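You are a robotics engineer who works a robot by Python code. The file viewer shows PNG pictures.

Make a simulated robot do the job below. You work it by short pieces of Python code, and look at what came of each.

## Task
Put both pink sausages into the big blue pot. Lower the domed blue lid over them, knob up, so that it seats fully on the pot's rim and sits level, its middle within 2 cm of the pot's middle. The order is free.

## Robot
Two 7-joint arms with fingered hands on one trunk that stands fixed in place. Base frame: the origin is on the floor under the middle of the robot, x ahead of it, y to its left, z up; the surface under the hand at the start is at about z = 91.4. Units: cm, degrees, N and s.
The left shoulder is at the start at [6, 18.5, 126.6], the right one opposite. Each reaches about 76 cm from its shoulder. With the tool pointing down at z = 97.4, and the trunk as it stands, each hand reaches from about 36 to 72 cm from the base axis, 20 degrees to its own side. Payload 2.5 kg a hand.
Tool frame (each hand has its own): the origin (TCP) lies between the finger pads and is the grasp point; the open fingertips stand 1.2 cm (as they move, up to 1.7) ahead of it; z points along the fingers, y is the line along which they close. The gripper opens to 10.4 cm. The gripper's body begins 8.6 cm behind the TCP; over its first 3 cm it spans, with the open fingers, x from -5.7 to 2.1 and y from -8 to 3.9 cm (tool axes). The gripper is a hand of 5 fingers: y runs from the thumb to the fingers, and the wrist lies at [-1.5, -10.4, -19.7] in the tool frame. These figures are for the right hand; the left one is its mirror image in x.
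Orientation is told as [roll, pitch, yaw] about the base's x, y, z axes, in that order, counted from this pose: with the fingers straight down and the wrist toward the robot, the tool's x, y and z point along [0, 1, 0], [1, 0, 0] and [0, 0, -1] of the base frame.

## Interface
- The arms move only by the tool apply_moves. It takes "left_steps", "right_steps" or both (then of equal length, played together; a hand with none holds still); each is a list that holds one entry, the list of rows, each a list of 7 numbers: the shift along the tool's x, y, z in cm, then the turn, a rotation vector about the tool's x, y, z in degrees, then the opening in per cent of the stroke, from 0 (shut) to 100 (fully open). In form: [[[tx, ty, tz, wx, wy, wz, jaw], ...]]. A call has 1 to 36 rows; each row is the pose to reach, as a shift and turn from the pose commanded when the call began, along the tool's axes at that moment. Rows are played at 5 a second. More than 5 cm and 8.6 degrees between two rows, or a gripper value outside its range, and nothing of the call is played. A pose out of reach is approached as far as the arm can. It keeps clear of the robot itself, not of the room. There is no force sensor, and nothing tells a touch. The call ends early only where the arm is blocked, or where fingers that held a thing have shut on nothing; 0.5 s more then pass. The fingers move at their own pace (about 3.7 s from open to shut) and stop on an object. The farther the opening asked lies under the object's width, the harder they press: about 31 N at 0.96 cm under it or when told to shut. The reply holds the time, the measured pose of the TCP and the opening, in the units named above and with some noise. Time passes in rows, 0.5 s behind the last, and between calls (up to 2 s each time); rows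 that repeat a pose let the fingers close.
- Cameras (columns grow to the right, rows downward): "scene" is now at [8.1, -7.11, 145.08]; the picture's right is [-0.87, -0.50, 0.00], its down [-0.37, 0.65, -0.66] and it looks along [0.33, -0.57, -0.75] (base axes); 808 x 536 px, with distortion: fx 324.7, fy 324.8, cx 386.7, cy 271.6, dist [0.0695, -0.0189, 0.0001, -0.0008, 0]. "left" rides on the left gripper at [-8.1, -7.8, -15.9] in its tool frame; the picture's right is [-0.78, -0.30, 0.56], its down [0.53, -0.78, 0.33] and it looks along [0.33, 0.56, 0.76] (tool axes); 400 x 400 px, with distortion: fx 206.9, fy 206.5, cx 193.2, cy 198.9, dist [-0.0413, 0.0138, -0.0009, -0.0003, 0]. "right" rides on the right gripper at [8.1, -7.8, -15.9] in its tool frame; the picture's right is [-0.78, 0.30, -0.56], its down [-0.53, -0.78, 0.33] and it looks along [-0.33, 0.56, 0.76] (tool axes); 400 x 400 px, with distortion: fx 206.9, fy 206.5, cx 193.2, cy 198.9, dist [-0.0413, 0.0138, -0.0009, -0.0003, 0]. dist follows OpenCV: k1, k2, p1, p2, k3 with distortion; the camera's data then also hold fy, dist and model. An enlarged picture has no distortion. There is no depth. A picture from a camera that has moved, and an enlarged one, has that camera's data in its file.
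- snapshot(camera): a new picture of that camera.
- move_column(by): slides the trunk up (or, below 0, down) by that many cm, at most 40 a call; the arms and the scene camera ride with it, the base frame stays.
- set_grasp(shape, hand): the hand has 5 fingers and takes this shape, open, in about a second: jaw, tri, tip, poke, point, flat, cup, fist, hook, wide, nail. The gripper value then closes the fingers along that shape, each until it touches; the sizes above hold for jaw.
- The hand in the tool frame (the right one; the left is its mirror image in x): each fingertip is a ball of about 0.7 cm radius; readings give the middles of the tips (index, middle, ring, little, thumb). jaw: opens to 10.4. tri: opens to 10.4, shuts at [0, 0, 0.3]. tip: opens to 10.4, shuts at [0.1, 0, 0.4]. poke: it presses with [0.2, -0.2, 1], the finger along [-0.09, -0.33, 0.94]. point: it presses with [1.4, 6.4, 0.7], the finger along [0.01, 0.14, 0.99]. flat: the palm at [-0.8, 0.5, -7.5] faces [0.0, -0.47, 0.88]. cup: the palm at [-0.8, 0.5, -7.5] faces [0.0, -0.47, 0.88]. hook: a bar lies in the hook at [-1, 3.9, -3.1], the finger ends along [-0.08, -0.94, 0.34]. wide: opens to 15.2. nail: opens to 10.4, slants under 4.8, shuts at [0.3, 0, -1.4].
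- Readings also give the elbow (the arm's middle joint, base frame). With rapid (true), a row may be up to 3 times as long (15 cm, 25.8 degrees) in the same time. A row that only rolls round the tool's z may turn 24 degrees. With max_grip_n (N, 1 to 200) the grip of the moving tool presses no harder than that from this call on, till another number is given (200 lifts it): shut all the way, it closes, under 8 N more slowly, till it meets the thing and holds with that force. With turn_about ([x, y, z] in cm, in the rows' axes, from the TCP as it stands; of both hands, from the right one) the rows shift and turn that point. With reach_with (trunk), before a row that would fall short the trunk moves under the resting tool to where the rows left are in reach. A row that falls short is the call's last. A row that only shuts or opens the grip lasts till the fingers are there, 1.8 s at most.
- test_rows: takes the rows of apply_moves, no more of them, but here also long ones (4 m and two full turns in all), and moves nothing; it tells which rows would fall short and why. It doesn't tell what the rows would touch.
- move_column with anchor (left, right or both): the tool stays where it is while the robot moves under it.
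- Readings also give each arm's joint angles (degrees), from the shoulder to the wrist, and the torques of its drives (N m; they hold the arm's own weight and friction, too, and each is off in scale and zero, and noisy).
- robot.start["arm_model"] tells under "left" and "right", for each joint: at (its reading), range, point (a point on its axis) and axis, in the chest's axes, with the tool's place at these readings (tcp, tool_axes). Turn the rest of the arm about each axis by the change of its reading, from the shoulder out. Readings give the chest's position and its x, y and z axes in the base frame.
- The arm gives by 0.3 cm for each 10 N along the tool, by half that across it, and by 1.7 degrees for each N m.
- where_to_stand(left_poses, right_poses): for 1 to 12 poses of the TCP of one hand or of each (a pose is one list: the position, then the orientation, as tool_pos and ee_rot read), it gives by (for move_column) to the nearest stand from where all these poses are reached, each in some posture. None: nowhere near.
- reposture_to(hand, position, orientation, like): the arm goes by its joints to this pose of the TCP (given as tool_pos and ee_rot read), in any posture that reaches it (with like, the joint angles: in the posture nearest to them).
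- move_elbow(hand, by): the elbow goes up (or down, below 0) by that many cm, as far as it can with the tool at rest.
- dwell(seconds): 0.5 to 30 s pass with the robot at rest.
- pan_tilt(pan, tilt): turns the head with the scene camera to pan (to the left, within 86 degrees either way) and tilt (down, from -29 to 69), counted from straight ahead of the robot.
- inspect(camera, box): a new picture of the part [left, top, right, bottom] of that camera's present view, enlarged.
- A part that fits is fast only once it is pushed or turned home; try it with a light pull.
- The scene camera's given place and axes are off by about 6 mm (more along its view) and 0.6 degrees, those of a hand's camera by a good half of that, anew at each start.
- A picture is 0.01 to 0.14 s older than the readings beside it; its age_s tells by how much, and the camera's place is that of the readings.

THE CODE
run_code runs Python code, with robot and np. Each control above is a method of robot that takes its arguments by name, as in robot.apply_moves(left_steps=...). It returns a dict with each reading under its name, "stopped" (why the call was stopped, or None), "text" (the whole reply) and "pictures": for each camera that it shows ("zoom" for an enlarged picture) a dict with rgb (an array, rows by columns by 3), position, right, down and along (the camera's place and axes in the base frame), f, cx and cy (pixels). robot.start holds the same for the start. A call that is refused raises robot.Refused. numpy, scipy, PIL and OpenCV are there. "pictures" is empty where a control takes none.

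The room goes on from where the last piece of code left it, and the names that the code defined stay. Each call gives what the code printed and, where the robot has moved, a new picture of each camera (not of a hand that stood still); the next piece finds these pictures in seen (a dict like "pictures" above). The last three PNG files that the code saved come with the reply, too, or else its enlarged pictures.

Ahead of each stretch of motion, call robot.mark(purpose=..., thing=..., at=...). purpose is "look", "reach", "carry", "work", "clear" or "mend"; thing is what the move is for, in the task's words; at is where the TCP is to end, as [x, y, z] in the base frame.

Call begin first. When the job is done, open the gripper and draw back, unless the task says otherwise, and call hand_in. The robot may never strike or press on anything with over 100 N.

Request:
begin()

```text
The code runs in /workdir/runs/start0.
clock: 0.0
left_tool_pos: [50.69, -5.34, 134.6]
left_ee_rot: [0.0, 0.0, 0.0]
left_grip_width: 10.34
left_shape: jaw
left_fingertips: [[-0.67, 5.76, 0.38], [1.05, 5.88, 0.35], [2.86, 5.9, -0.01], [4.36, 5.76, -1.95], [0.0, -5.99, 0.24]]
left_joint angles: [116.8, -4.5, -63.6, 51.5, 64.5, -104.0, 50.5]
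left_joint torques: [9.94, 1.83, 1.9, 1.81, -0.63, 0.52, 0.02]
left_elbow: [29.56, 14.55, 139.71]
right_tool_pos: [32.53, -42.01, 135.15]
right_ee_rot: [0.1, 0.0, 0.0]
right_grip_width: 10.39
right_shape: jaw
right_fingertips: [[0.58, 5.86, 0.32], [-1.07, 5.8, 0.41], [-2.84, 5.86, 0.04], [-4.32, 5.7, -1.87], [0.09, -5.89, 0.27]]
right_joint angles: [16.7, 105.2, 32.8, 87.7, 104.0, -102.0, 6.0]
right_joint torques: [3.59, 7.7, 3.86, -0.46, -0.07, 0.84, -0.12]
right_elbow: [5.4, -44.39, 135.11]
trunk travel left (down, up): [-66.1, 27.9]
chest position: [-0.06, -0.01, 126.61]
chest axes: [[1.0, 0.0, 0.0], [0.0, 1.0, 0.0], [0.0, 0.0, 1.0]]
head pan, tilt: [-60.1, 48.6]
at 0 s; pictures: scene, right, left
```

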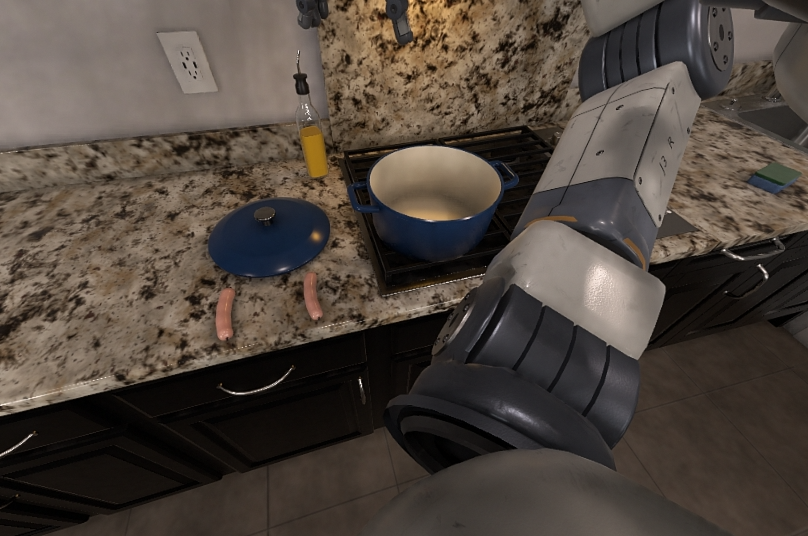

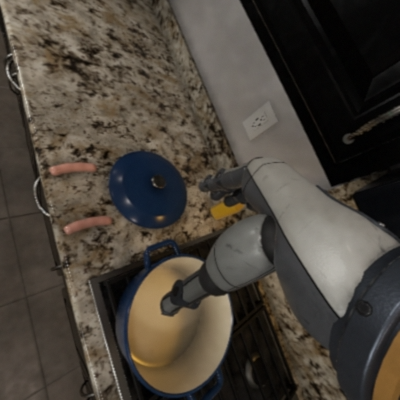

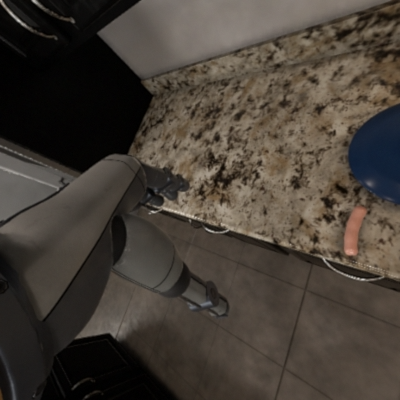

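```python
import numpy as np, cv2, json
from PIL import Image
s=robot.start
print(s.keys())
for k,v in s['pictures'].items():
    print(k,{a:(b if a!='rgb' else b.shape) for a,b in v.items()})
print(json.dumps(s['arm_model'],default=str))
z1=robot.inspect(camera='scene',box=[190,170,370,350])
print({a:(b if a!='rgb' else b.shape) for a,b in z1['pictures']['zoom'].items()})
z2=robot.inspect(camera='scene',box=[330,110,530,310])
z3=robot.inspect(camera='right',box=[30,120,200,260])
```

```text
dict_keys(['stopped', 'text', 'clock', 'left_tool_pos', 'left_ee_rot', 'left_grip_width', 'left_shape', 'left_fingertips', 'left_joint angles', 'left_joint torques', 'left_elbow', 'right_tool_pos', 'right_ee_rot', 'right_grip_width', 'right_shape', 'right_fingertips', 'right_joint angles', 'right_joint torques', 'right_elbow', 'trunk travel left (down, up)', 'chest position', 'chest axes', 'head pan, tilt', 'pictures', 'arm_model'])
scene {'position': array([  8.1 ,  -7.11, 145.08]), 'right': array([-0.8665, -0.4992,  0.    ]), 'down': array([-0.3745,  0.65  , -0.6613]), 'along': array([ 0.3301, -0.573 , -0.7502]), 'f': 324.7, 'cx': 386.7, 'cy': 271.6, 'fy': 324.8, 'dist': array([ 0.0695, -0.0189,  0.0001, -0.0008,  0.    ]), 'model': 'radial', 'age_s': 0.043, 'rgb': (536, 808, 3)}
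right {'position': array([ 24.66, -33.78, 151.11]), 'right': array([ 0.2963, -0.7763,  0.5565]), 'down': array([-0.776 , -0.5353, -0.3337]), 'along': array([ 0.5569, -0.3329, -0.761 ]), 'f': 206.9, 'cx': 193.2, 'cy': 198.9, 'fy': 206.5, 'dist': array([-0.0413,  0.0138, -0.0009, -0.0003,  0.    ]), 'model': 'radial', 'age_s': 0.047, 'rgb': (400, 400, 3)}
left {'position': array([ 42.74, -13.5 , 150.6 ]), 'right': array([-0.2952, -0.7769, -0.5562]), 'down': array([-0.778 ,  0.5333, -0.332 ]), 'along': array([ 0.5545,  0.3347, -0.7619]), 'f': 206.9, 'cx': 193.2, 'cy': 198.9, 'fy': 206.5, 'dist': array([-0.0413,  0.0138, -0.0009, -0.0003,  0.    ]), 'model': 'radial', 'age_s': 0.024, 'rgb': (400, 400, 3)}
{"left": {"at": [116.79, -4.49, -63.61, 51.52, 64.45, -104.04, 50.5], "range": [[-66.0, 170.0], [-23.0, 147.0], [-147.0, 147.0], [2.0, 144.0], [-164.0, 164.0], [-115.0, 115.0], [-172.0, 172.0]], "point": [[6.0, 12.62, 0.0], [6.0, 18.5, 0.0], [13.21, 17.86, 3.64], [29.5, 14.6, 12.86], [34.11, 9.36, 17.82], [40.26, -3.86, 27.82], [43.57, -3.85, 23.42]], "axis": [[0.0, -1.0, 0.0], [-0.4508, 0.0, 0.8926], [-0.8899, 0.0783, -0.4494], [0.3727, -0.4431, -0.8153], [-0.3479, 0.7478, -0.5655], [-0.6154, -0.6371, -0.464], [-0.6017, -0.0004, 0.7987]], "slides": [false, false, false, false, false, false, false], "tcp": [50.71, -5.35, 8.09], "tool_axes": [[-0.0013, 1.0, -0.0005], [1.0, 0.0013, -0.0001], [-0.0001, -0.0005, -1.0]]}, "right": {"at": [16.67, 105.17, 32.82, 87.65, 104.02, -102.03, 6.01], "range": [[-66.0, 170.0], [-23.0, 147.0], [-147.0, 147.0], [2.0, 144.0], [-164.0, 164.0], [-115.0, 115.0], [-172.0, 172.0]], "point": [[6.0, -12.62, 0.0], [6.0, -18.5, 0.0], [5.39, -26.32, 2.03], [5.28, -44.28, 8.25], [10.5, -45.37, 14.95], [22.01, -43.56, 28.24], [25.32, -43.56, 23.85]], "axis":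 [[0.0, -1.0, 0.0], [-0.958, 0.0, -0.2868], [-0.0751, -0.9651, 0.2507], [-0.7519, 0.22, 0.6215], [0.6514, 0.1022, 0.7518], [0.0833, -0.9945, 0.0629], [0.6018, -0.0001, -0.7986]], "slides": [false, false, false, false, false, false, false], "tcp": [32.46, -42.06, 8.52], "tool_axes": [[0.0002, 1.0, 0.0], [1.0, -0.0002, 0.0], [0.0, 0.0, -1.0]]}}
{'position': array([  8.1 ,  -7.11, 145.08]), 'right': array([-0.8665, -0.4992,  0.    ]), 'down': array([-0.3745,  0.65  , -0.6613]), 'along': array([ 0.3301, -0.573 , -0.7502]), 'f': 977.6, 'cx': 718.1, 'cy': 303.5, 'age_s': 0.043, 'rgb': (539, 808, 3)}
at 0 s; pictures: 002_zoom.png, 003_zoom.png, 004_zoom.png
```

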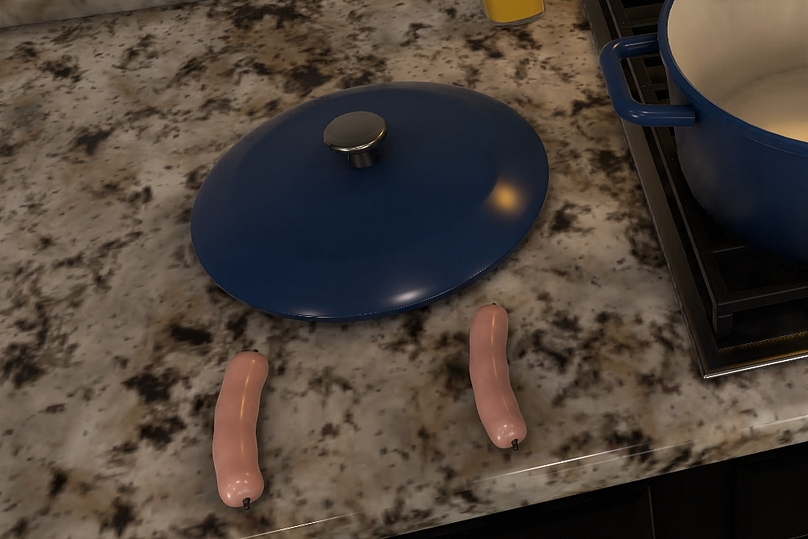

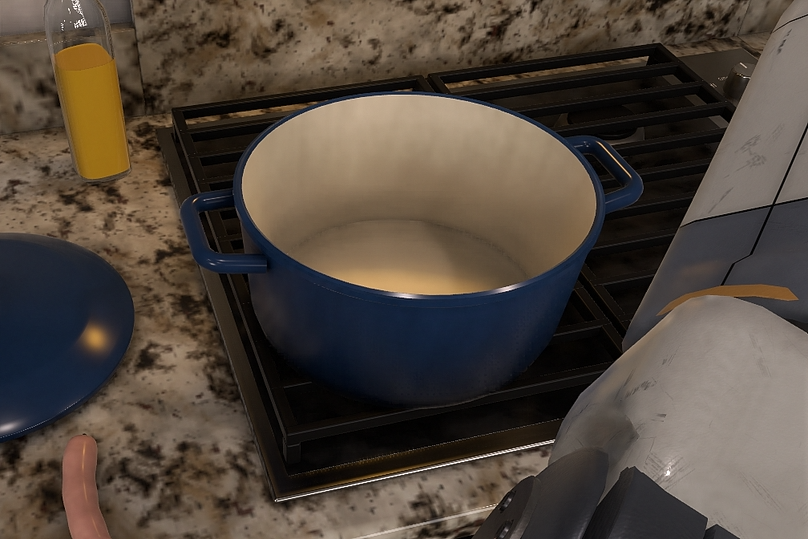

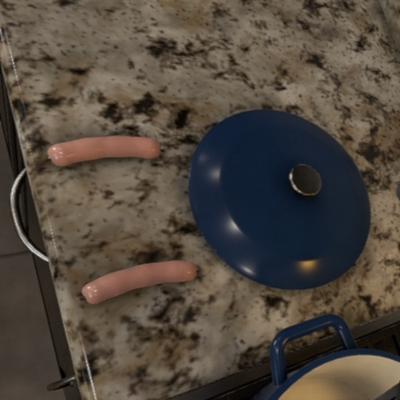

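```python
def ray(p,u,v):
    fy=p.get('fy',p['f'])
    if 'dist' in p and p['dist'] is not None:
        K=np.array([[p['f'],0,p['cx']],[0,fy,p['cy']],[0,0,1]])
        xy=cv2.undistortPointsIter(np.array([[[u,v]]],float),K,np.array(p['dist'],float),None,None,(3,100,1e-9))[0,0]
    else:
        xy=[(u-p['cx'])/p['f'],(v-p['cy'])/fy]
    d=xy[0]*np.array(p['right'])+xy[1]*np.array(p['down'])+np.array(p['along'])
    return np.array(p['position'],float),d/np.linalg.norm(d)
def onz(p,u,v,z):
    o,d=ray(p,u,v); return o+d*(z-o[2])/d[2]
def proj(p,X):
    X=np.atleast_2d(X)-np.array(p['position'])
    c=np.stack([X@np.array(p['right']),X@np.array(p['down']),X@np.array(p['along'])],1)
    fy=p.get('fy',p['f'])
    K=np.array([[p['f'],0,p['cx']],[0,fy,p['cy']],[0,0,1]])
    D=np.array(p['dist'],float) if p.get('dist') is not None else np.zeros(5)
    return cv2.projectPoints(c,np.zeros(3),np.zeros(3),K,D)[0][:,0]
def tri(*rs):
    A=np.zeros((3,3));b=np.zeros(3)
    for o,d in rs:
        M=np.eye(3)-np.outer(d,d);A+=M;b+=M@o
    X=np.linalg.solve(A,b)
    return X,[round(float(np.linalg.norm(np.cross(X-o,d))),2) for o,d in rs]
np.set_printoptions(precision=2,suppress=True)
Z1=z1['pictures']['zoom'];Z2=z2['pictures']['zoom'];Z3=z3['pictures']['zoom']
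print('knob',tri(ray(Z1,355,130),ray(Z3,306,179)))
print('sA near',tri(ray(Z1,246,504),ray(Z3,48,156)))
print('sA far',tri(ray(Z1,255,352),ray(Z3,160,150)))
print('sB near',tri(ray(Z1,515,445),ray(Z3,81,296)))
print('sB far',tri(ray(Z1,494,304),ray(Z3,197,271)))
for n,pts in dict(A=[(243,492),(236,450),(237,420),(242,390),(250,362)],B=[(510,435),(497,405),(489,370),(488,340),(491,315)]).items():
    print(n,[onz(Z1,*q,92.7) for q in pts])
for n,pts in dict(A=[(55,155),(80,150),(105,147),(130,146),(153,148)],B=[(90,293),(112,284),(138,276),(165,272),(190,271)]).items():
    print(n,[onz(Z3,*q,92.7) for q in pts])
z4=robot.inspect(camera='right',box=[90,230,260,400]);Z4=z4['pictures']['zoom']
z5=robot.inspect(camera='scene',box=[230,190,300,240]);Z5=z5['pictures']['zoom']
z6=robot.inspect(camera='left',box=[300,170,400,270]);Z6=z6['pictures']['zoom']
```

```text
knob (array([ 61.15, -44.  ,  98.6 ]), [0.24, 0.24])
sA near (array([ 48.29, -18.75,  92.53]), [0.32, 0.32])
sA far (array([ 56.15, -27.21,  93.19]), [0.18, 0.18])
sB near (array([ 36.58, -30.13,  92.83]), [0.35, 0.35])
sB far (array([ 44.88, -38.71,  93.18]), [0.24, 0.24])
A [array([ 48.62, -19.35,  92.7 ]), array([ 51.35, -21.26,  92.7 ]), array([ 53.08, -22.9 ,  92.7 ]), array([ 54.67, -24.75,  92.7 ]), array([ 56.02, -26.68,  92.7 ])]
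B [array([ 37.07, -30.79,  92.7 ]), array([ 39.26, -32.22,  92.7 ]), array([ 41.54, -34.24,  92.7 ]), array([ 43.25, -36.26,  92.7 ]), array([ 44.52, -38.16,  92.7 ])]
A [array([ 49.03, -19.02,  92.7 ]), array([ 51.07, -20.49,  92.7 ]), array([ 53.02, -22.2 ,  92.7 ]), array([ 54.87, -24.15,  92.7 ]), array([ 56.31, -26.27,  92.7 ])]
B [array([ 37.58, -30.46,  92.7 ]), array([ 39.42, -31.71,  92.7 ]), array([ 41.48, -33.43,  92.7 ]), array([ 43.32, -35.61,  92.7 ]), array([ 44.85, -37.93,  92.7 ])]
at 0 s; pictures: 005_zoom.png, 006_zoom.png, 007_zoom.png
```

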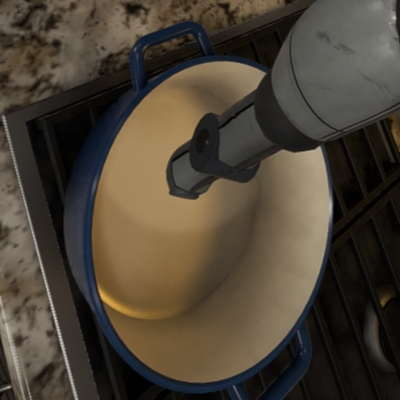

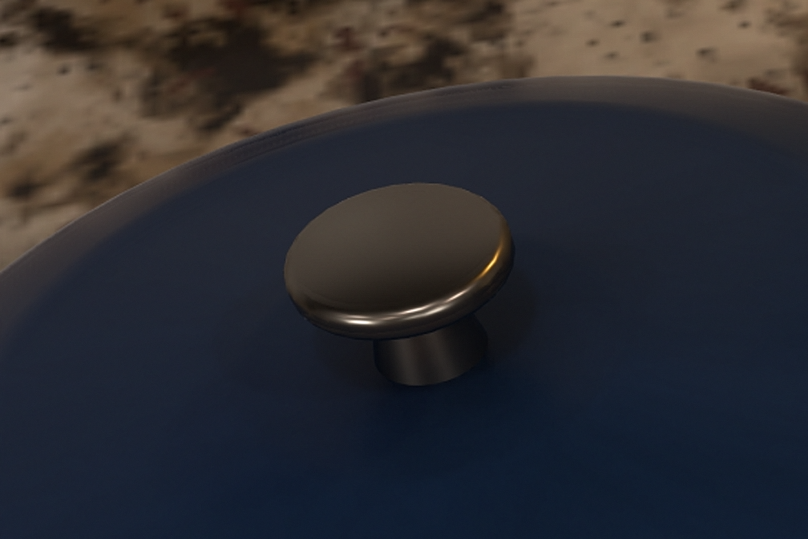

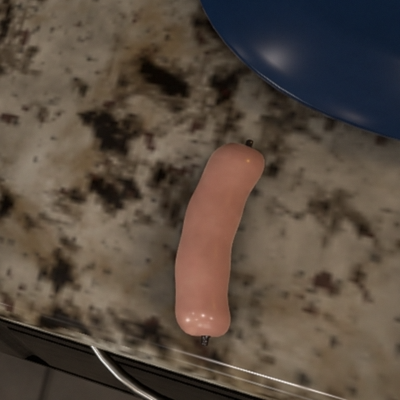

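```python
from scipy.optimize import least_squares
def inner_contour(p,seed,thr):
    im=p['rgb'].astype(int)
    m=((im[...,0]-im[...,2])>thr)&(im[...,0]>50)
    m=m.astype(np.uint8)
    n,l=cv2.connectedComponents(m)
    mm=(l==l[seed[1],seed[0]]).astype(np.uint8)
    c=max(cv2.findContours(mm,cv2.RETR_EXTERNAL,cv2.CHAIN_APPROX_NONE)[0],key=len)[:,0]
    return c
c2=inner_contour(Z2,(420,180),8); c4=inner_contour(Z4,(200,280),10)
def circres(p,pts,x):
    P=np.array([onz(p,u,v,x[2]) for u,v in pts]);return np.hypot(P[:,0]-x[0],P[:,1]-x[1])-x[3]
c2s=c2[::8];c4s=c4[::6]
for z in [104,106,108,110]:
    for p,c in [(Z2,c2s),(Z4,c4s)]:
        r=least_squares(lambda x:circres(p,c,[x[0],x[1],z,x[2]]),[28,-55,13],loss='cauchy',f_scale=.1)
        print(z,r.x,np.median(abs(r.fun)))
r=least_squares(lambda x:np.r_[circres(Z2,c2s,x),circres(Z4,c4s,x)],[28,-55,108,13],loss='cauchy',f_scale=.1);print(r.x,np.median(abs(r.fun)))
potin=r.x
lid1=[(191,224),(200,185),(240,138),(300,102),(360,85),(410,81),(460,88),(510,110),(540,142),(549,175),(540,212),(500,262),(440,298),(380,316),(320,321),(260,310),(215,282),(196,252)]
lid3=[(189,185),(196,150),(222,122),(265,110),(310,122),(350,157),(370,205),(366,245),(340,276),(295,289),(245,277),(205,238)]
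for z in [91.4,92.4,93.4]:
    for p,c in [(Z1,lid1),(Z3,lid3)]:
        r=least_squares(lambda x:circres(p,c,[x[0],x[1],z,x[2]]),[60,-44,13]);print('lid',z,r.x,np.std(r.fun))
kn5=[(284,275),(300,234),(350,197),(420,182),(480,197),(513,240),(503,282),(450,322),(380,338),(320,327),(292,300)]
for z in [98,98.6]:
    r=least_squares(lambda x:circres(Z5,kn5,[x[0],x[1],z,x[2]]),[60,-44,2]);print('knob',z,r.x,np.std(r.fun))
st=[(375,360),(390,378),(420,385),(455,379),(480,362),(488,343)]
for z in [95,95.5,96,96.5]:
    r=least_squares(lambda x:circres(Z5,st,[x[0],x[1],z,x[2]]),[61,-44,1]);print('stem',z,r.x,np.std(r.fun))
print('A near',tri(ray(Z1,246,504),ray(Z3,48,156),ray(Z6,205,340)))
print('A far',tri(ray(Z1,255,352),ray(Z3,160,150),ray(Z6,249,144)))
print([onz(Z6,*q,92.7) for q in [(203,315),(203,270),(209,230),(222,195),(238,163)]])
```

```text
104 [ 30.84 -67.83  14.44] 0.032810869108027774
104 [ 29.34 -63.84  14.11] 0.03590555402749551
106 [ 29.73 -64.87  13.73] 0.031155372440784035
106 [ 29.14 -62.56  13.51] 0.034275331154372424
108 [ 28.62 -61.92  13.03] 0.02950703977755431
108 [ 28.94 -61.29  12.91] 0.032682963786696106
110 [ 27.52 -58.96  12.33] 0.02775327393229432
110 [ 28.74 -60.01  12.31] 0.03107671078576324
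[ 28.39 -61.15 108.5   12.84] 0.20034345875372672
lid 91.4 [ 62.5  -45.08  14.3 ] 0.15861411453209218
lid 91.4 [ 62.33 -44.28  14.08] 0.08198143352741502
lid 92.4 [ 61.49 -44.38  14.03] 0.15565930613916984
lid 92.4 [ 61.7  -44.11  13.84] 0.08060844016738503
lid 93.4 [ 60.48 -43.67  13.77] 0.15270449774624642
lid 93.4 [ 61.07 -43.93  13.61] 0.07923544680735403
knob 98 [ 61.33 -44.37   2.48] 0.10362135374552667
knob 98.6 [ 60.65 -43.9    2.45] 0.1023007757453691
stem 95 [ 61.87 -44.77   1.2 ] 0.01859187312518372
stem 95.5 [ 61.34 -44.39   1.19] 0.018406251388712214
stem 96 [ 60.8  -44.02   1.18] 0.018220629652239858
stem 96.5 [ 60.26 -43.64   1.17] 0.018035007915764276
A near (array([ 47.54, -18.82,  93.54]), [0.31, 0.58, 0.33])
A far (array([ 55.71, -27.17,  93.69]), [0.17, 0.3, 0.16])
[array([ 48.48, -19.7 ,  92.7 ]), array([ 50.62, -21.19,  92.7 ]), array([ 52.43, -22.81,  92.7 ]), array([ 53.87, -24.56,  92.7 ]), array([ 55.09, -26.33,  92.7 ])]
at 0 s; pictures: none, as the robot has not moved
```

```python
from scipy.spatial.transform import Rotation as Rot, Slerp
from scipy.interpolate import PchipInterpolator, CubicSpline
print('handle',[onz(Z2,*q,106) for q in [(265,263),(210,260),(188,208),(232,198)]])
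print('handle',[onz(Z4,*q,106) for q in [(141,88),(137,48),(193,27),(210,52)]])
print('bottom', [ (z,least_squares(lambda x:circres(Z2,[(292,256),(320,233),(360,221),(400,219),(450,226),(495,245),(527,275)],[x[0],x[1],z,x[2]]),[28,-60,11]).x) for z in (94,95,96,97)])
R0=np.array([[0,1,0],[1,0,0],[0,0,-1.]]).T
def Rof(rpy): return Rot.from_euler('xyz',rpy,degrees=True).as_matrix()@R0
def rpyof(R): return Rot.from_matrix(R@R0.T).as_euler('xyz',degrees=True)
def Ryl(yaw,lx=0,ly=0): return Rof([0,0,yaw])@Rot.from_rotvec([lx,ly,0],degrees=True).as_matrix()
cmd=dict(p=np.array([32.5,-42.03,135.13]),R=Rof([0,0,0]),j=100.)
def row(p,R,j):
    return [float(x) for x in np.r_[cmd['R'].T@(np.array(p)-cmd['p']),Rot.from_matrix(cmd['R'].T@R).as_rotvec(degrees=True),np.clip(j,0,100)]]
def path(wps,v=3.6,w=7.0,ease=True):
    # wps: list of (p,R,j); smooth flowing path from the commanded pose
    Q=np.array([row(cmd['p'],cmd['R'],cmd['j'])]+[row(*x) for x in wps])
    Pb=np.array([cmd['p']]+[np.array(x[0],float) for x in wps])
    Q[:,:3]=Pb
    d=np.maximum(np.linalg.norm(np.diff(Q[:,:3],axis=0),axis=1)/v,np.linalg.norm(np.diff(Q[:,3:6],axis=0),axis=1)/w)+1e-3
    t=np.r_[0,np.cumsum(d)]
    f=PchipInterpolator(t,Q)
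    tt=np.linspace(0,t[-1],600);q=f(tt)
    dd=np.maximum(np.linalg.norm(np.diff(q[:,:3],axis=0),axis=1)/v,np.linalg.norm(np.diff(q[:,3:6],axis=0),axis=1)/w)+1e-9
    ss=np.r_[0,np.cumsum(dd)]
    n=1
    while True:
        k=np.arange(n)+.5
        sp=np.minimum(1,np.minimum(k/2.0,(n-k)/2.5)) if ease else np.ones(n)
        if sp.sum()>=ss[-1]:break
        n+=1
    sN=np.cumsum(sp)/sp.sum()*ss[-1]
    q=f(np.interp(sN,ss,tt))
    return [(x[:3],cmd['R']@Rot.from_rotvec(x[3:6],degrees=True).as_matrix(),x[6]) for x in q]
def show(r):
    for k in ['stopped','clock','right_tool_pos','right_ee_rot','right_grip_width','right_fingertips','right_joint angles','right_joint torques','right_elbow','chest position']:
        print(k,r.get(k))
def play(ps,**kw):
    rows=[row(*x) for x in ps]
    r=robot.apply_moves(right_steps=[rows],**kw)
    cmd.update(p=np.array(ps[-1][0],float),R=ps[-1][1],j=float(ps[-1][2]))
    print(len(rows),'rows; cmd',cmd['p'],rpyof(cmd['R']),cmd['j']);show(r)
    if r['stopped']: print(r['text'])
    return r
def test(ps):
    print(robot.test_rows(right_steps=[[row(*x) for x in ps]])['text'])
for ly in (0,-8,8):
    R=Ryl(45,0,ly);print(ly,np.array([41.5,-33.9,93.2])+R@np.array([-1.5,-10.4,-19.7]))
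test([([41.5,-33.9,104],Ryl(45),55),([41.5,-33.9,93.2],Ryl(45),55),([41.5,-33.9,114],Ryl(40),55),([32,-61,114],Ryl(0),55),([32,-61,98],Ryl(0),55),([32,-61,114],Ryl(0),55),([52.9,-22.7,106],Ryl(45),55),([52.9,-22.7,93.2],Ryl(45),55),([45,-33.9,114],Ryl(40),55),([28,-61,114],Ryl(0),55),([28,-61,98],Ryl(0),55),([28,-61,114],Ryl(0),55),([61,-44,110],Ryl(-25),55),([61,-44,97.5],Ryl(-25),55),([61,-44,119],Ryl(-25),55),([28.6,-61.5,119],Ryl(-40),55),([28.6,-61.5,113],Ryl(-40),55)])
```

```text
handle [array([ 34.75, -50.14, 106.  ]), array([ 38.31, -48.48, 106.  ]), array([ 43.25, -52.97, 106.  ]), array([ 41.06, -55.75, 106.  ])]
handle [array([ 35.06, -49.48, 106.  ]), array([ 38.28, -47.43, 106.  ]), array([ 43.11, -52.19, 106.  ]), array([ 41.59, -55.13, 106.  ])]
bottom [(94, array([ 29.7 , -65.58,  11.71])), (95, array([ 29.28, -64.44,  11.48])), (96, array([ 28.85, -63.29,  11.25])), (97, array([ 28.43, -62.15,  11.02]))]
0 [ 35.21 -42.31 112.9 ]
-8 [ 33.26 -40.37 112.92]
8 [ 37.14 -44.24 112.5 ]
every row is in reach
right fingertips at the last pose, as now bent (base frame): [[33.4, -64.8, 112.7], [32.4, -66.2, 112.6], [31.3, -67.5, 113.0], [30.2, -68.5, 114.9], [24.0, -57.7, 112.8]]
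at 0 s; pictures: scene
```

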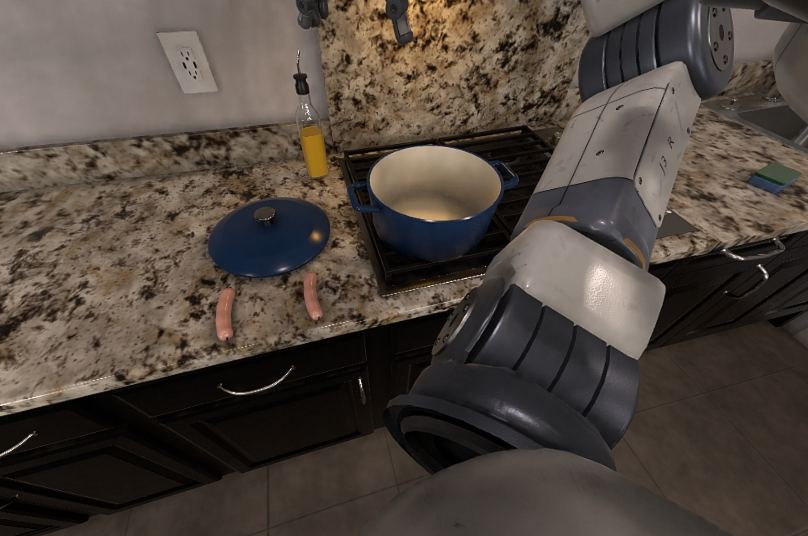

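```python
RB=Ryl(45,0,-7)
robot.mark(purpose='reach',thing='pink sausage',at=[41.4,-33.9,93.3])
ps=path([([40.6,-34.6,116],Ryl(38,0,-6),65),([41.4,-33.9,102],RB,52)])
r=play(ps)
zz=robot.inspect(camera='right',box=[110,150,270,310]);ZB=zz['pictures']['zoom']
zs=robot.inspect(camera='scene',box=[240,220,390,340]);ZS=zs['pictures']['zoom']
```

```text
13 rows; cmd [ 41.4 -33.9 102. ] [-7.  0. 45.] 51.99999999999999
stopped None
clock 3.0
right_tool_pos [41.43, -33.9, 101.91]
right_ee_rot [-7.1, 0.1, 44.9]
right_grip_width 5.32
right_fingertips [[0.55, 3.35, 0.39], [-1.1, 3.36, 0.42], [-2.7, 3.53, 0.02], [-4.37, 3.73, -1.18], [-0.03, -3.47, 0.26]]
right_joint angles [-4.8, 81.3, 1.7, 105.0, 96.3, -54.7, -37.8]
right_joint torques [5.67, 6.9, 5.69, 0.97, 0.26, 0.77, -0.11]
right_elbow [7.85, -45.12, 122.25]
chest position [-0.06, -0.01, 126.6]
at 3 s; pictures: scene, right, 011_zoom.png, 012_zoom.png
```

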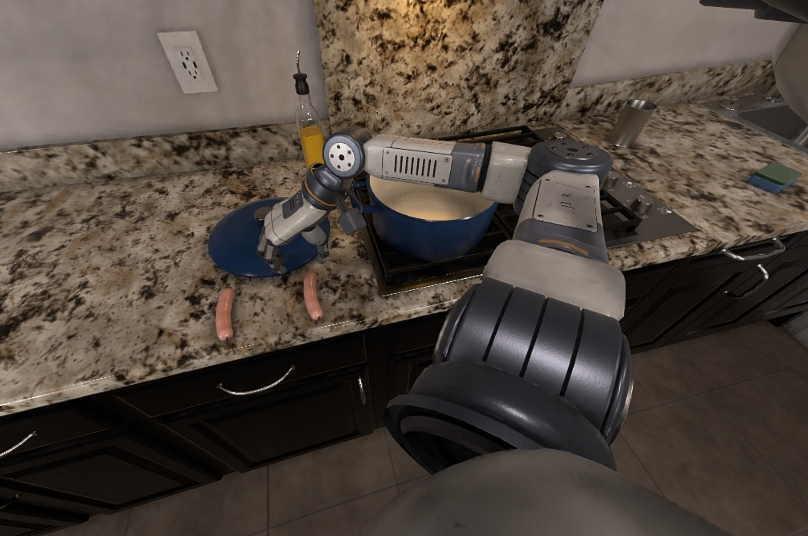

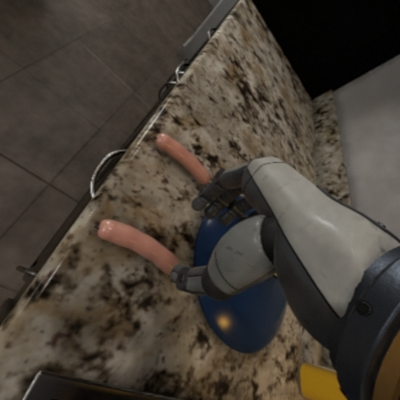

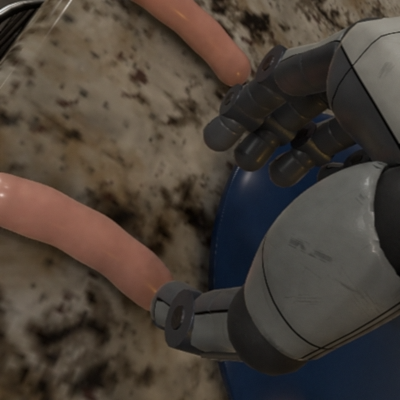

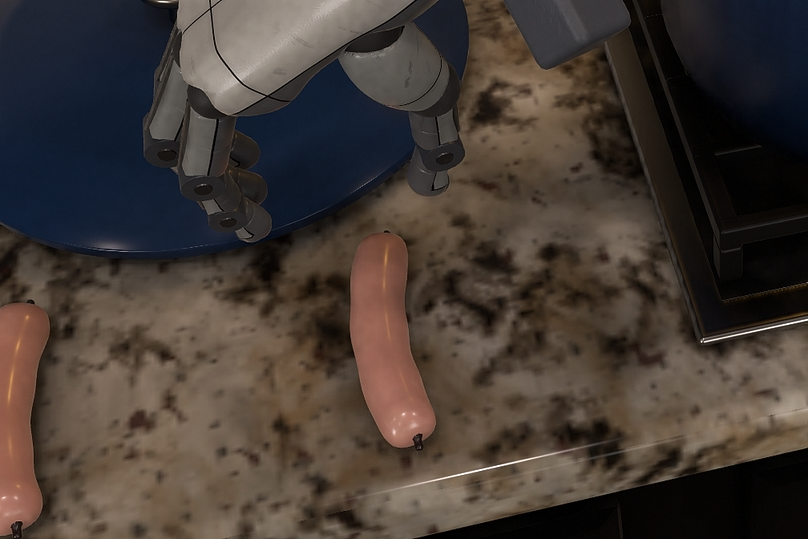

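```python
PR1=seen['right'];PS1=seen['scene']
zz=robot.inspect(camera='right',box=[85,190,205,310]);ZB=zz['pictures']['zoom']
za=robot.inspect(camera='right',box=[140,115,230,205]);ZA=za['pictures']['zoom']
def ortho(p,z,x0,x1,y0,y1,res=0.1):
    xs=np.arange(x0,x1,res);ys=np.arange(y0,y1,res)
    X,Y=np.meshgrid(xs,ys,indexing='ij')
    uv=proj(p,np.stack([X.ravel(),Y.ravel(),np.full(X.size,z)],1)).reshape(X.shape+(2,)).astype(np.float32)
    return cv2.remap(np.ascontiguousarray(p['rgb']),uv[...,0],uv[...,1],cv2.INTER_LINEAR)
def off(pa,pb,z,box):
    x0,x1,y0,y1=box
    a=ortho(pa,z,x0-2,x1+2,y0-2,y1+2).mean(2).astype(np.float32);b=ortho(pb,z,*box).mean(2).astype(np.float32)
    m=cv2.matchTemplate(a,b,cv2.TM_CCOEFF_NORMED);i=np.unravel_index(m.argmax(),m.shape)
    return (np.array(i)-20)*.1,round(float(m.max()),2)
P0=robot.start['pictures']['right']
for z in [90.6,91,91.4,91.8,92.2]:
    print(z,off(P0,PR1,z,(44,50,-32,-25)),off(Z1,PR1,z,(44,50,-32,-25)),off(P0,PR1,z,(33,39,-42,-36)),off(P0,PR1,z,(58,70,-22,-12)))
ims=[ortho(p,92.65,33,60,-42,-15,0.05) for p in (Z1,Z3,PR1)]
for im in ims:
    for c in [(41.4,-33.9),(52.8,-22.7)]:
        cv2.drawMarker(im,(int((c[1]+42)/.05),int((c[0]-33)/.05)),(0,255,0),cv2.MARKER_CROSS,20,1)
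Image.fromarray(np.hstack(ims)).save('o.png')
```

```text
90.6 (array([-0.2, -0.3]), 0.95) (array([-0.3, -1. ]), 0.96) (array([0.1, 0.1]), 0.9) (array([-0.6, -0.6]), 0.96)
91 (array([ 0. , -0.3]), 0.95) (array([-0.3, -0.8]), 0.97) (array([0.2, 0. ]), 0.9) (array([-0.4, -0.5]), 0.98)
91.4 (array([ 0.1, -0.2]), 0.96) (array([-0.3, -0.6]), 0.97) (array([ 0.2, -0.1]), 0.9) (array([-0.1, -0.4]), 0.99)
91.8 (array([ 0.2, -0.2]), 0.95) (array([-0.3, -0.3]), 0.96) (array([ 0.3, -0.1]), 0.9) (array([ 0.1, -0.3]), 0.99)
92.2 (array([ 0.4, -0.2]), 0.95) (array([-0.3, -0.1]), 0.96) (array([ 0.3, -0.2]), 0.9) (array([ 0.4, -0.1]), 0.99)
at 3 s; pictures: o.png
```

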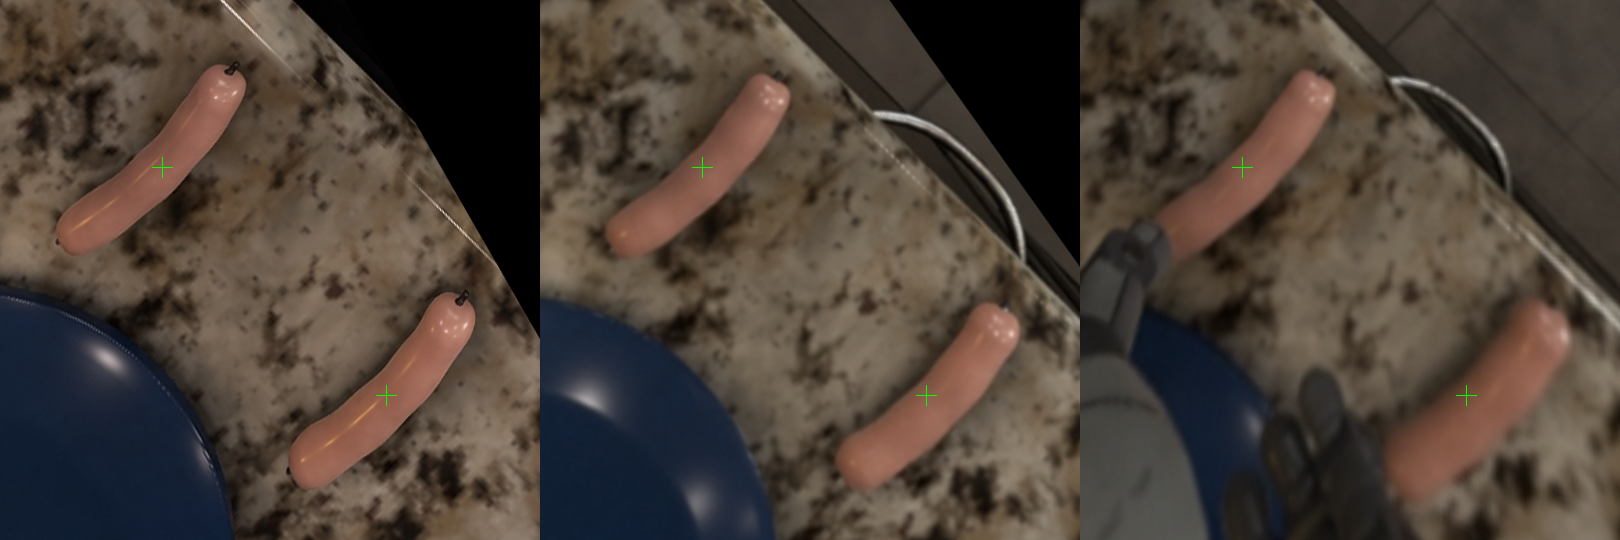

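```python
gB=np.array([41.45,-33.85,92.9])
ps=path([(gB,RB,48)],v=2.8)+[(gB,RB,0)]*2
r=play(ps,max_grip_n=10)
zz=robot.inspect(camera='right',box=[110,160,270,320])
zs=robot.inspect(camera='scene',box=[240,220,390,340])
```

```text
8 rows; cmd [ 41.45 -33.85  92.9 ] [-7.  0. 45.] 0.0
stopped None
clock 6.8
right_tool_pos [41.45, -33.95, 92.92]
right_ee_rot [-7.1, 0.1, 44.9]
right_grip_width 1.82
right_fingertips [[0.57, 1.32, 0.33], [-1.04, 1.32, 0.44], [-2.7, 0.94, 0.05], [-4.22, 1.12, -1.18], [0.04, -2.01, 0.3]]
right_joint angles [-1.2, 69.4, -9.7, 98.1, 87.3, -49.5, -44.5]
right_joint torques [5.57, 6.77, 4.96, 2.05, 0.39, 0.56, -0.08]
right_elbow [7.83, -43.96, 116.62]
chest position [-0.06, -0.01, 126.59]
at 7 s; pictures: scene, right, 017_zoom.png, 018_zoom.png
```

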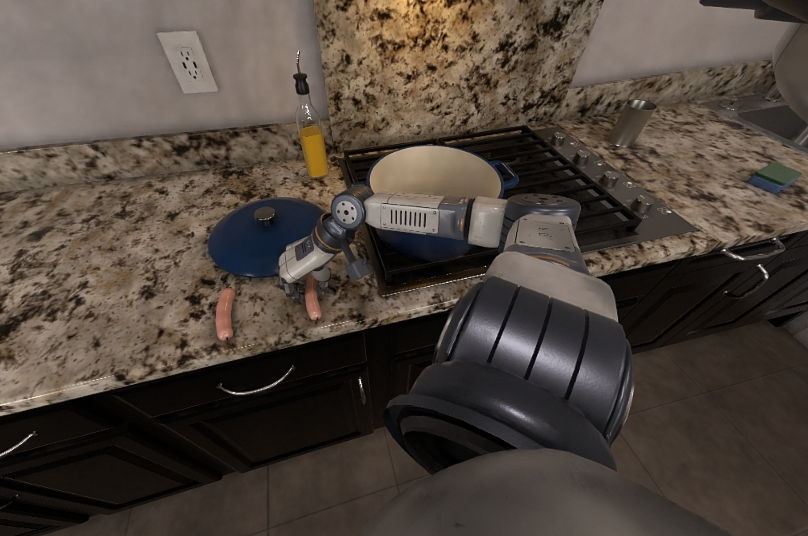

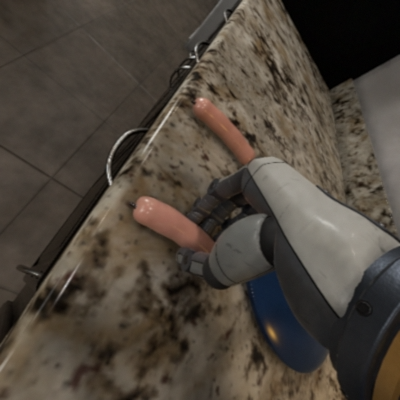

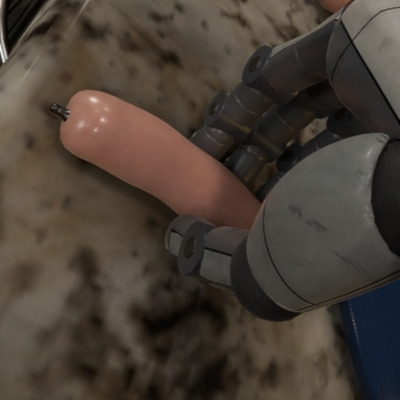

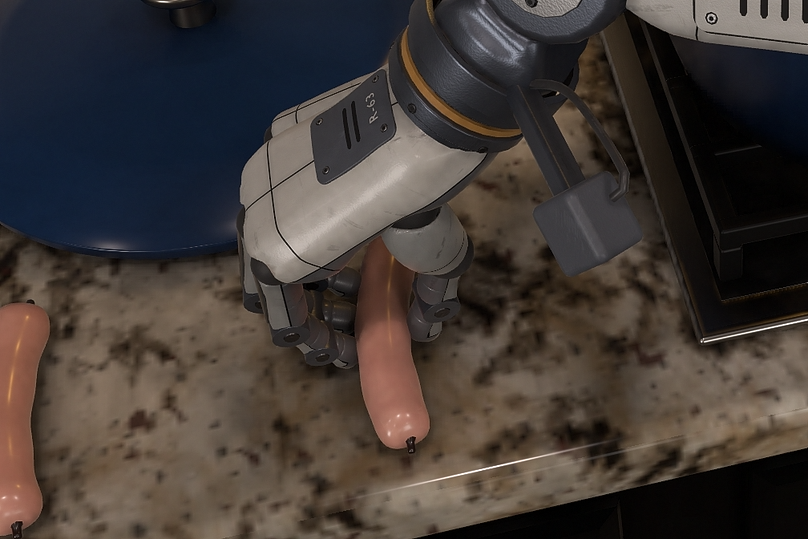

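```python
RP=Ryl(0,0,-7)
robot.mark(purpose='carry',thing='pink sausage',at=[32.8,-61,98.6])
ps=path([([41.45,-34.2,104],Ryl(43,0,-7),0),([39.8,-41.5,113.2],Ryl(30,0,-7),0),([34.2,-56.5,113.6],Ryl(5,0,-7),0),([32.8,-61,109],RP,0)])
r=play(ps)
zs=robot.inspect(camera='scene',box=[330,110,530,310])
```

```text
16 rows; cmd [ 32.8 -61.  109. ] [-7.  0.  0.] 0.0
stopped None
clock 10.5
right_tool_pos [32.86, -61.03, 108.85]
right_ee_rot [-6.8, 0.1, 0.2]
right_grip_width 1.81
right_fingertips [[0.57, 1.32, 0.33], [-1.04, 1.32, 0.44], [-2.81, 1.0, 0.05], [-4.22, 1.01, -1.2], [0.14, -1.82, 0.32]]
right_joint angles [-13.4, 67.3, 54.2, 73.7, 71.5, -84.4, -38.0]
right_joint torques [3.34, 10.28, 4.6, 3.14, 0.32, 0.86, -0.15]
right_elbow [5.01, -44.0, 117.87]
chest position [0.06, 0.04, 126.61]
at 10 s; pictures: scene, right, 021_zoom.png
```

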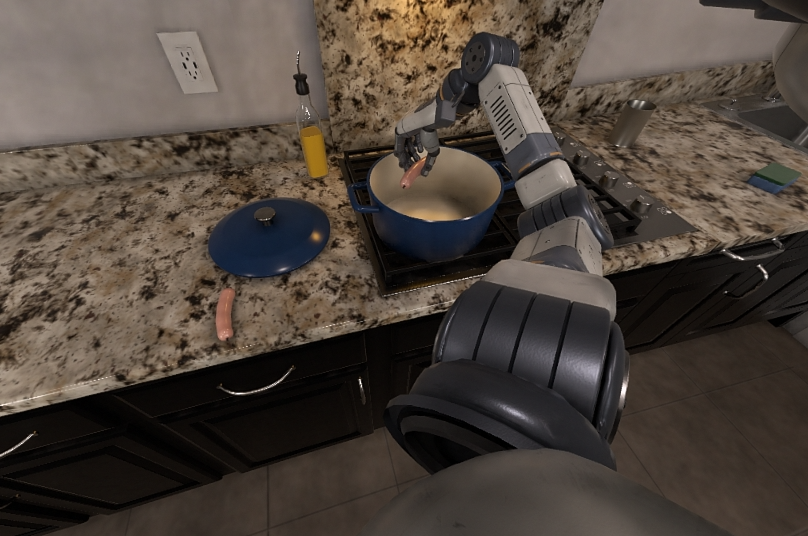

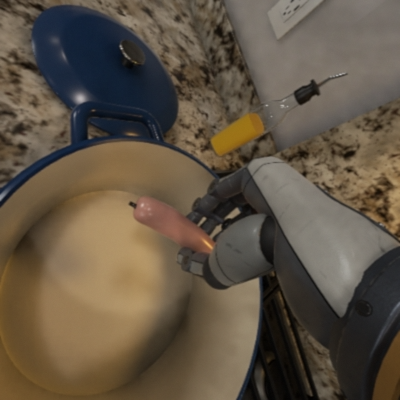

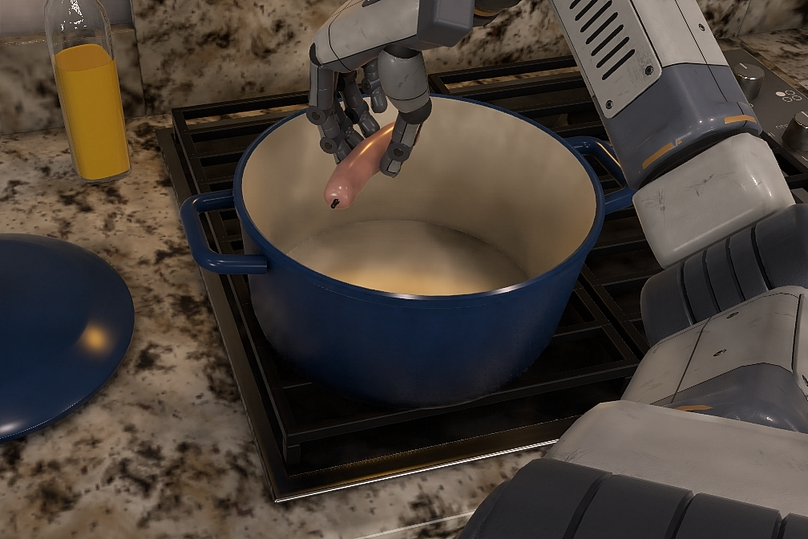

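```python
PR2=seen['right']
from scipy.ndimage import map_coordinates, gaussian_filter
def edgepts(p,c,z,r0,span,fun,sign,angs):
    im=fun(p['rgb'].astype(float));im=gaussian_filter(im,.7);out=[]
    H,W=im.shape
    for a in np.radians(angs):
        rs=np.linspace(r0-span,r0+span,121)
        uv=proj(p,np.stack([c[0]+rs*np.cos(a),c[1]+rs*np.sin(a),np.full(len(rs),z)],1))
        if uv.min()<2 or uv[:,0].max()>W-3 or uv[:,1].max()>H-3: continue
        v=map_coordinates(im,[uv[:,1],uv[:,0]],order=3)
        g=sign*np.gradient(v);i=g.argmax()
        if 2<i<118: out.append(uv[i])
    return np.array(out)
e2=edgepts(PR2,(28.8,-61.3),108,12.9,1.2,lambda i:i[...,0]-i[...,2],-1,np.arange(0,360,3))
for z in [107,107.5,108,108.5,109]:
    o=[]
    for p,c in [(Z2,c2s),(Z4,c4s),(PR2,e2)]:
        r=least_squares(lambda x:circres(p,c,[x[0],x[1],z,x[2]]),[28.7,-61,13],loss='cauchy',f_scale=.1);o+=[r.x,round(np.median(abs(r.fun)),3)]
    print(z,*o)
im=cv2.resize(PR2['rgb'],None,fx=2.5,fy=2.5,interpolation=cv2.INTER_CUBIC)
for u,v in e2: cv2.circle(im,(int(u*2.5+.75),int(v*2.5+.75)),1,(0,255,0),-1)
a=np.radians(np.arange(0,360,6))
for z,col in [(97,(255,0,0)),(96,(0,255,255))]:
    for u,v in proj(PR2,np.stack([28.8+11*np.cos(a),-61.3+11*np.sin(a),a*0+z],1)): cv2.circle(im,(int(u*2.5+.75),int(v*2.5+.75)),1,col,-1)
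Image.fromarray(im).save('o.png')
print('knob',tri(ray(Z3,306,179),ray(PR2,132.5,52)))
```

```text
107 [ 29.18 -63.4   13.38] 0.03 [ 29.04 -61.92  13.21] 0.033 [ 29.04 -62.07  13.99] 0.022
107.5 [ 28.9  -62.66  13.21] 0.03 [ 28.99 -61.6   13.06] 0.033 [ 28.92 -61.75  13.57] 0.022
108 [ 28.62 -61.92  13.03] 0.03 [ 28.94 -61.29  12.91] 0.033 [ 28.8  -61.42  13.16] 0.021
108.5 [ 28.35 -61.18  12.85] 0.029 [ 28.89 -60.97  12.76] 0.032 [ 28.67 -61.09  12.75] 0.021
109 [ 28.07 -60.44  12.68] 0.029 [ 28.84 -60.65  12.61] 0.032 [ 28.55 -60.77  12.34] 0.021
knob (array([ 61.47, -43.87,  98.44]), [0.06, 0.06])
at 10 s; pictures: o.png
```

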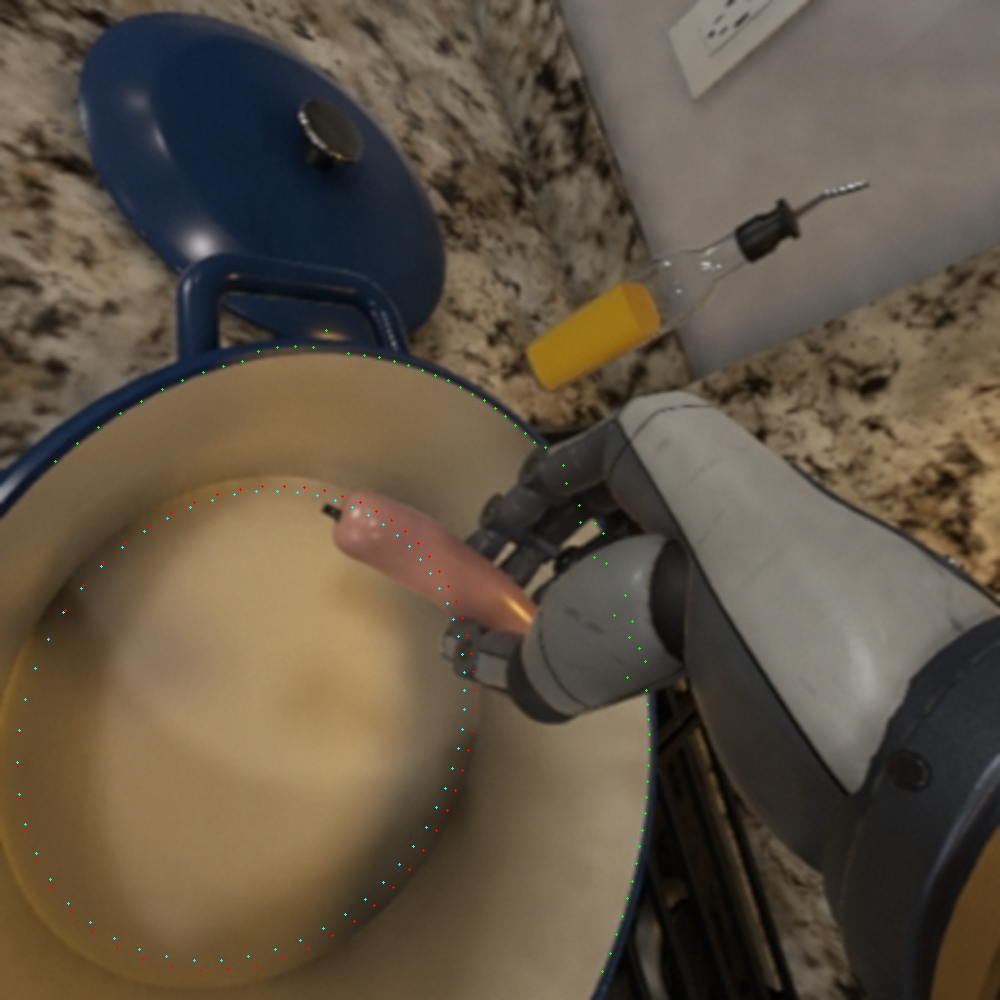

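```python
bp=np.array([(45,615),(100,550),(170,500),(230,480),(290,475),(330,482),(478,700),(470,770),(440,850),(380,925),(300,975),(200,988),(120,960),(50,890),(10,810),(8,690)])/2.5-.3
b2=[(292,256),(320,233),(360,221),(400,219),(450,226),(495,245),(527,275)]
for p,c in [(PR2,bp),(Z2,b2)]:
    cc=(28.7,-61.1) if p is PR2 else (28.38,-61.25)
    r=least_squares(lambda x:circres(p,c,[cc[0],cc[1],x[0],x[1]]),[97,11]);print(r.x,np.std(r.fun))
r=least_squares(lambda x:circres(Z2,[(290,364),(340,393),(420,407),(480,395),(530,365)],[28.38,-61.25,x[0],x[1]]),[96,11]);print('outer',r.x,np.std(r.fun))
print('grate corner',tri(ray(Z2,286,436),ray(Z4,38,120)))
print('stove corner',tri(ray(Z2,276,500),ray(Z4,3,116)))
print('bottle top',tri(ray(PS1,298,50),ray(PR2,867/2.5,186/2.5)),'base',onz(Z2,103,170,91.6))
zs=robot.inspect(camera='scene',box=[365,215,485,300])
```

```text
[97.85 11.2 ] 0.21630157836583672
[97.74 10.81] 0.1929030565233879
outer [97.07 11.97] 0.056367494308706516
grate corner (array([ 29.81, -44.09,  96.21]), [0.22, 0.22])
stove corner (array([ 29.2 , -41.4 ,  91.93]), [0.28, 0.28])
bottle top (array([ 68.  , -71.72, 121.84]), [0.04, 0.04]) base [ 68.24 -71.15  91.6 ]
at 10 s; pictures: 023_zoom.png
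```

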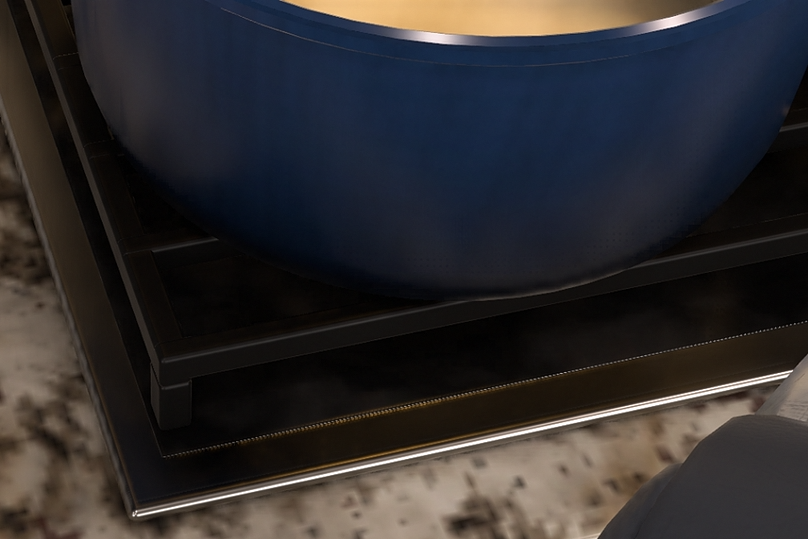

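```python
p1=np.array([32.7,-60.9,98.5])
r=play(path([(p1,RP,0)],v=3.0))
robot.mark(purpose='clear',thing='pink sausage',at=p1.tolist())
r=play([(p1,RP,42)])
```

```text
6 rows; cmd [ 32.7 -60.9  98.5] [-7.  0.  0.] 0.0
stopped None
clock 12.0
right_tool_pos [32.71, -60.95, 98.46]
right_ee_rot [-7.1, 0.0, 0.2]
right_grip_width 1.74
right_fingertips [[0.57, 1.32, 0.33], [-1.22, 1.29, 0.41], [-2.81, 1.0, 0.05], [-4.22, 1.01, -1.2], [0.09, -1.89, 0.26]]
right_joint angles [-13.1, 56.6, 47.2, 71.6, 68.2, -72.6, -45.1]
right_joint torques [3.85, 9.99, 4.32, 3.55, 0.48, 0.77, -0.12]
right_elbow [4.13, -42.0, 113.11]
chest position [0.07, 0.03, 126.61]
1 rows; cmd [ 32.7 -60.9  98.5] [-7.  0.  0.] 42.0
stopped None
clock 13.3
right_tool_pos [32.72, -60.96, 98.48]
right_ee_rot [-7.1, 0.0, 0.2]
right_grip_width 4.35
right_fingertips [[0.62, 2.96, 0.3], [-1.08, 2.88, 0.46], [-2.77, 2.92, -0.07], [-4.2, 3.13, -1.22], [-0.03, -2.97, 0.25]]
right_joint angles [-13.1, 56.5, 47.2, 71.6, 68.2, -72.6, -45.1]
right_joint torques [3.36, 10.04, 4.07, 3.37, 0.44, 0.67, -0.1]
right_elbow [4.13, -42.0, 113.11]
chest position [0.06, 0.04, 126.61]
at 13 s; pictures: scene, right
```

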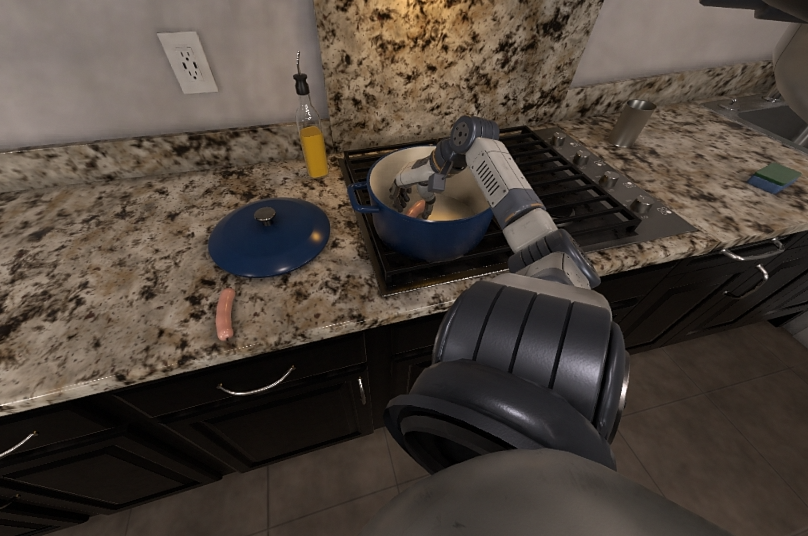

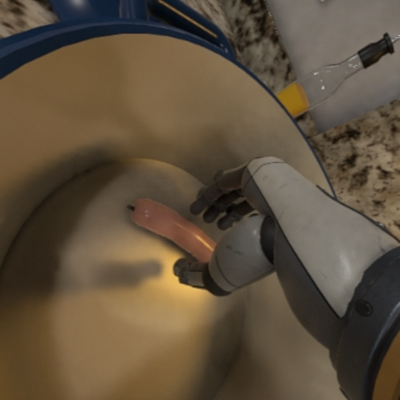

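```python
PR3=seen['right']
gA=np.array([52.8,-22.75,92.9])
robot.mark(purpose='reach',thing='second pink sausage',at=gA.tolist())
ps=path([([32.8,-60.5,108],RP,44),([36,-54,113.8],Ryl(9,0,-7),48),([44,-39,113],Ryl(30,0,-7),50),([51.8,-24.5,104.5],RB,50),([52.8,-22.75,98],RB,50),(gA,RB,48)])+[(gA,RB,0)]*2
r=play(ps,max_grip_n=10)
zz=robot.inspect(camera='right',box=[110,160,270,320])
zs=robot.inspect(camera='scene',box=[160,240,310,360])
```

```text
23 rows; cmd [ 52.8  -22.75  92.9 ] [-7.  0. 45.] 0.0
stopped None
clock 20.6
right_tool_pos [52.72, -22.82, 92.91]
right_ee_rot [-7.2, -0.1, 44.7]
right_grip_width 1.79
right_fingertips [[0.6, 1.57, 0.4], [-1.08, 1.62, 0.44], [-2.81, 1.2, -0.03], [-4.13, 1.24, -1.19], [0.03, -1.87, 0.33]]
right_joint angles [33.6, 39.6, -27.3, 82.3, 60.6, -63.8, -33.6]
right_joint torques [9.66, 2.78, 4.33, 3.55, 0.31, 0.77, -0.11]
right_elbow [19.18, -34.83, 109.73]
chest position [-0.04, 0.02, 126.62]
at 21 s; pictures: scene, right, 028_zoom.png, 029_zoom.png
```

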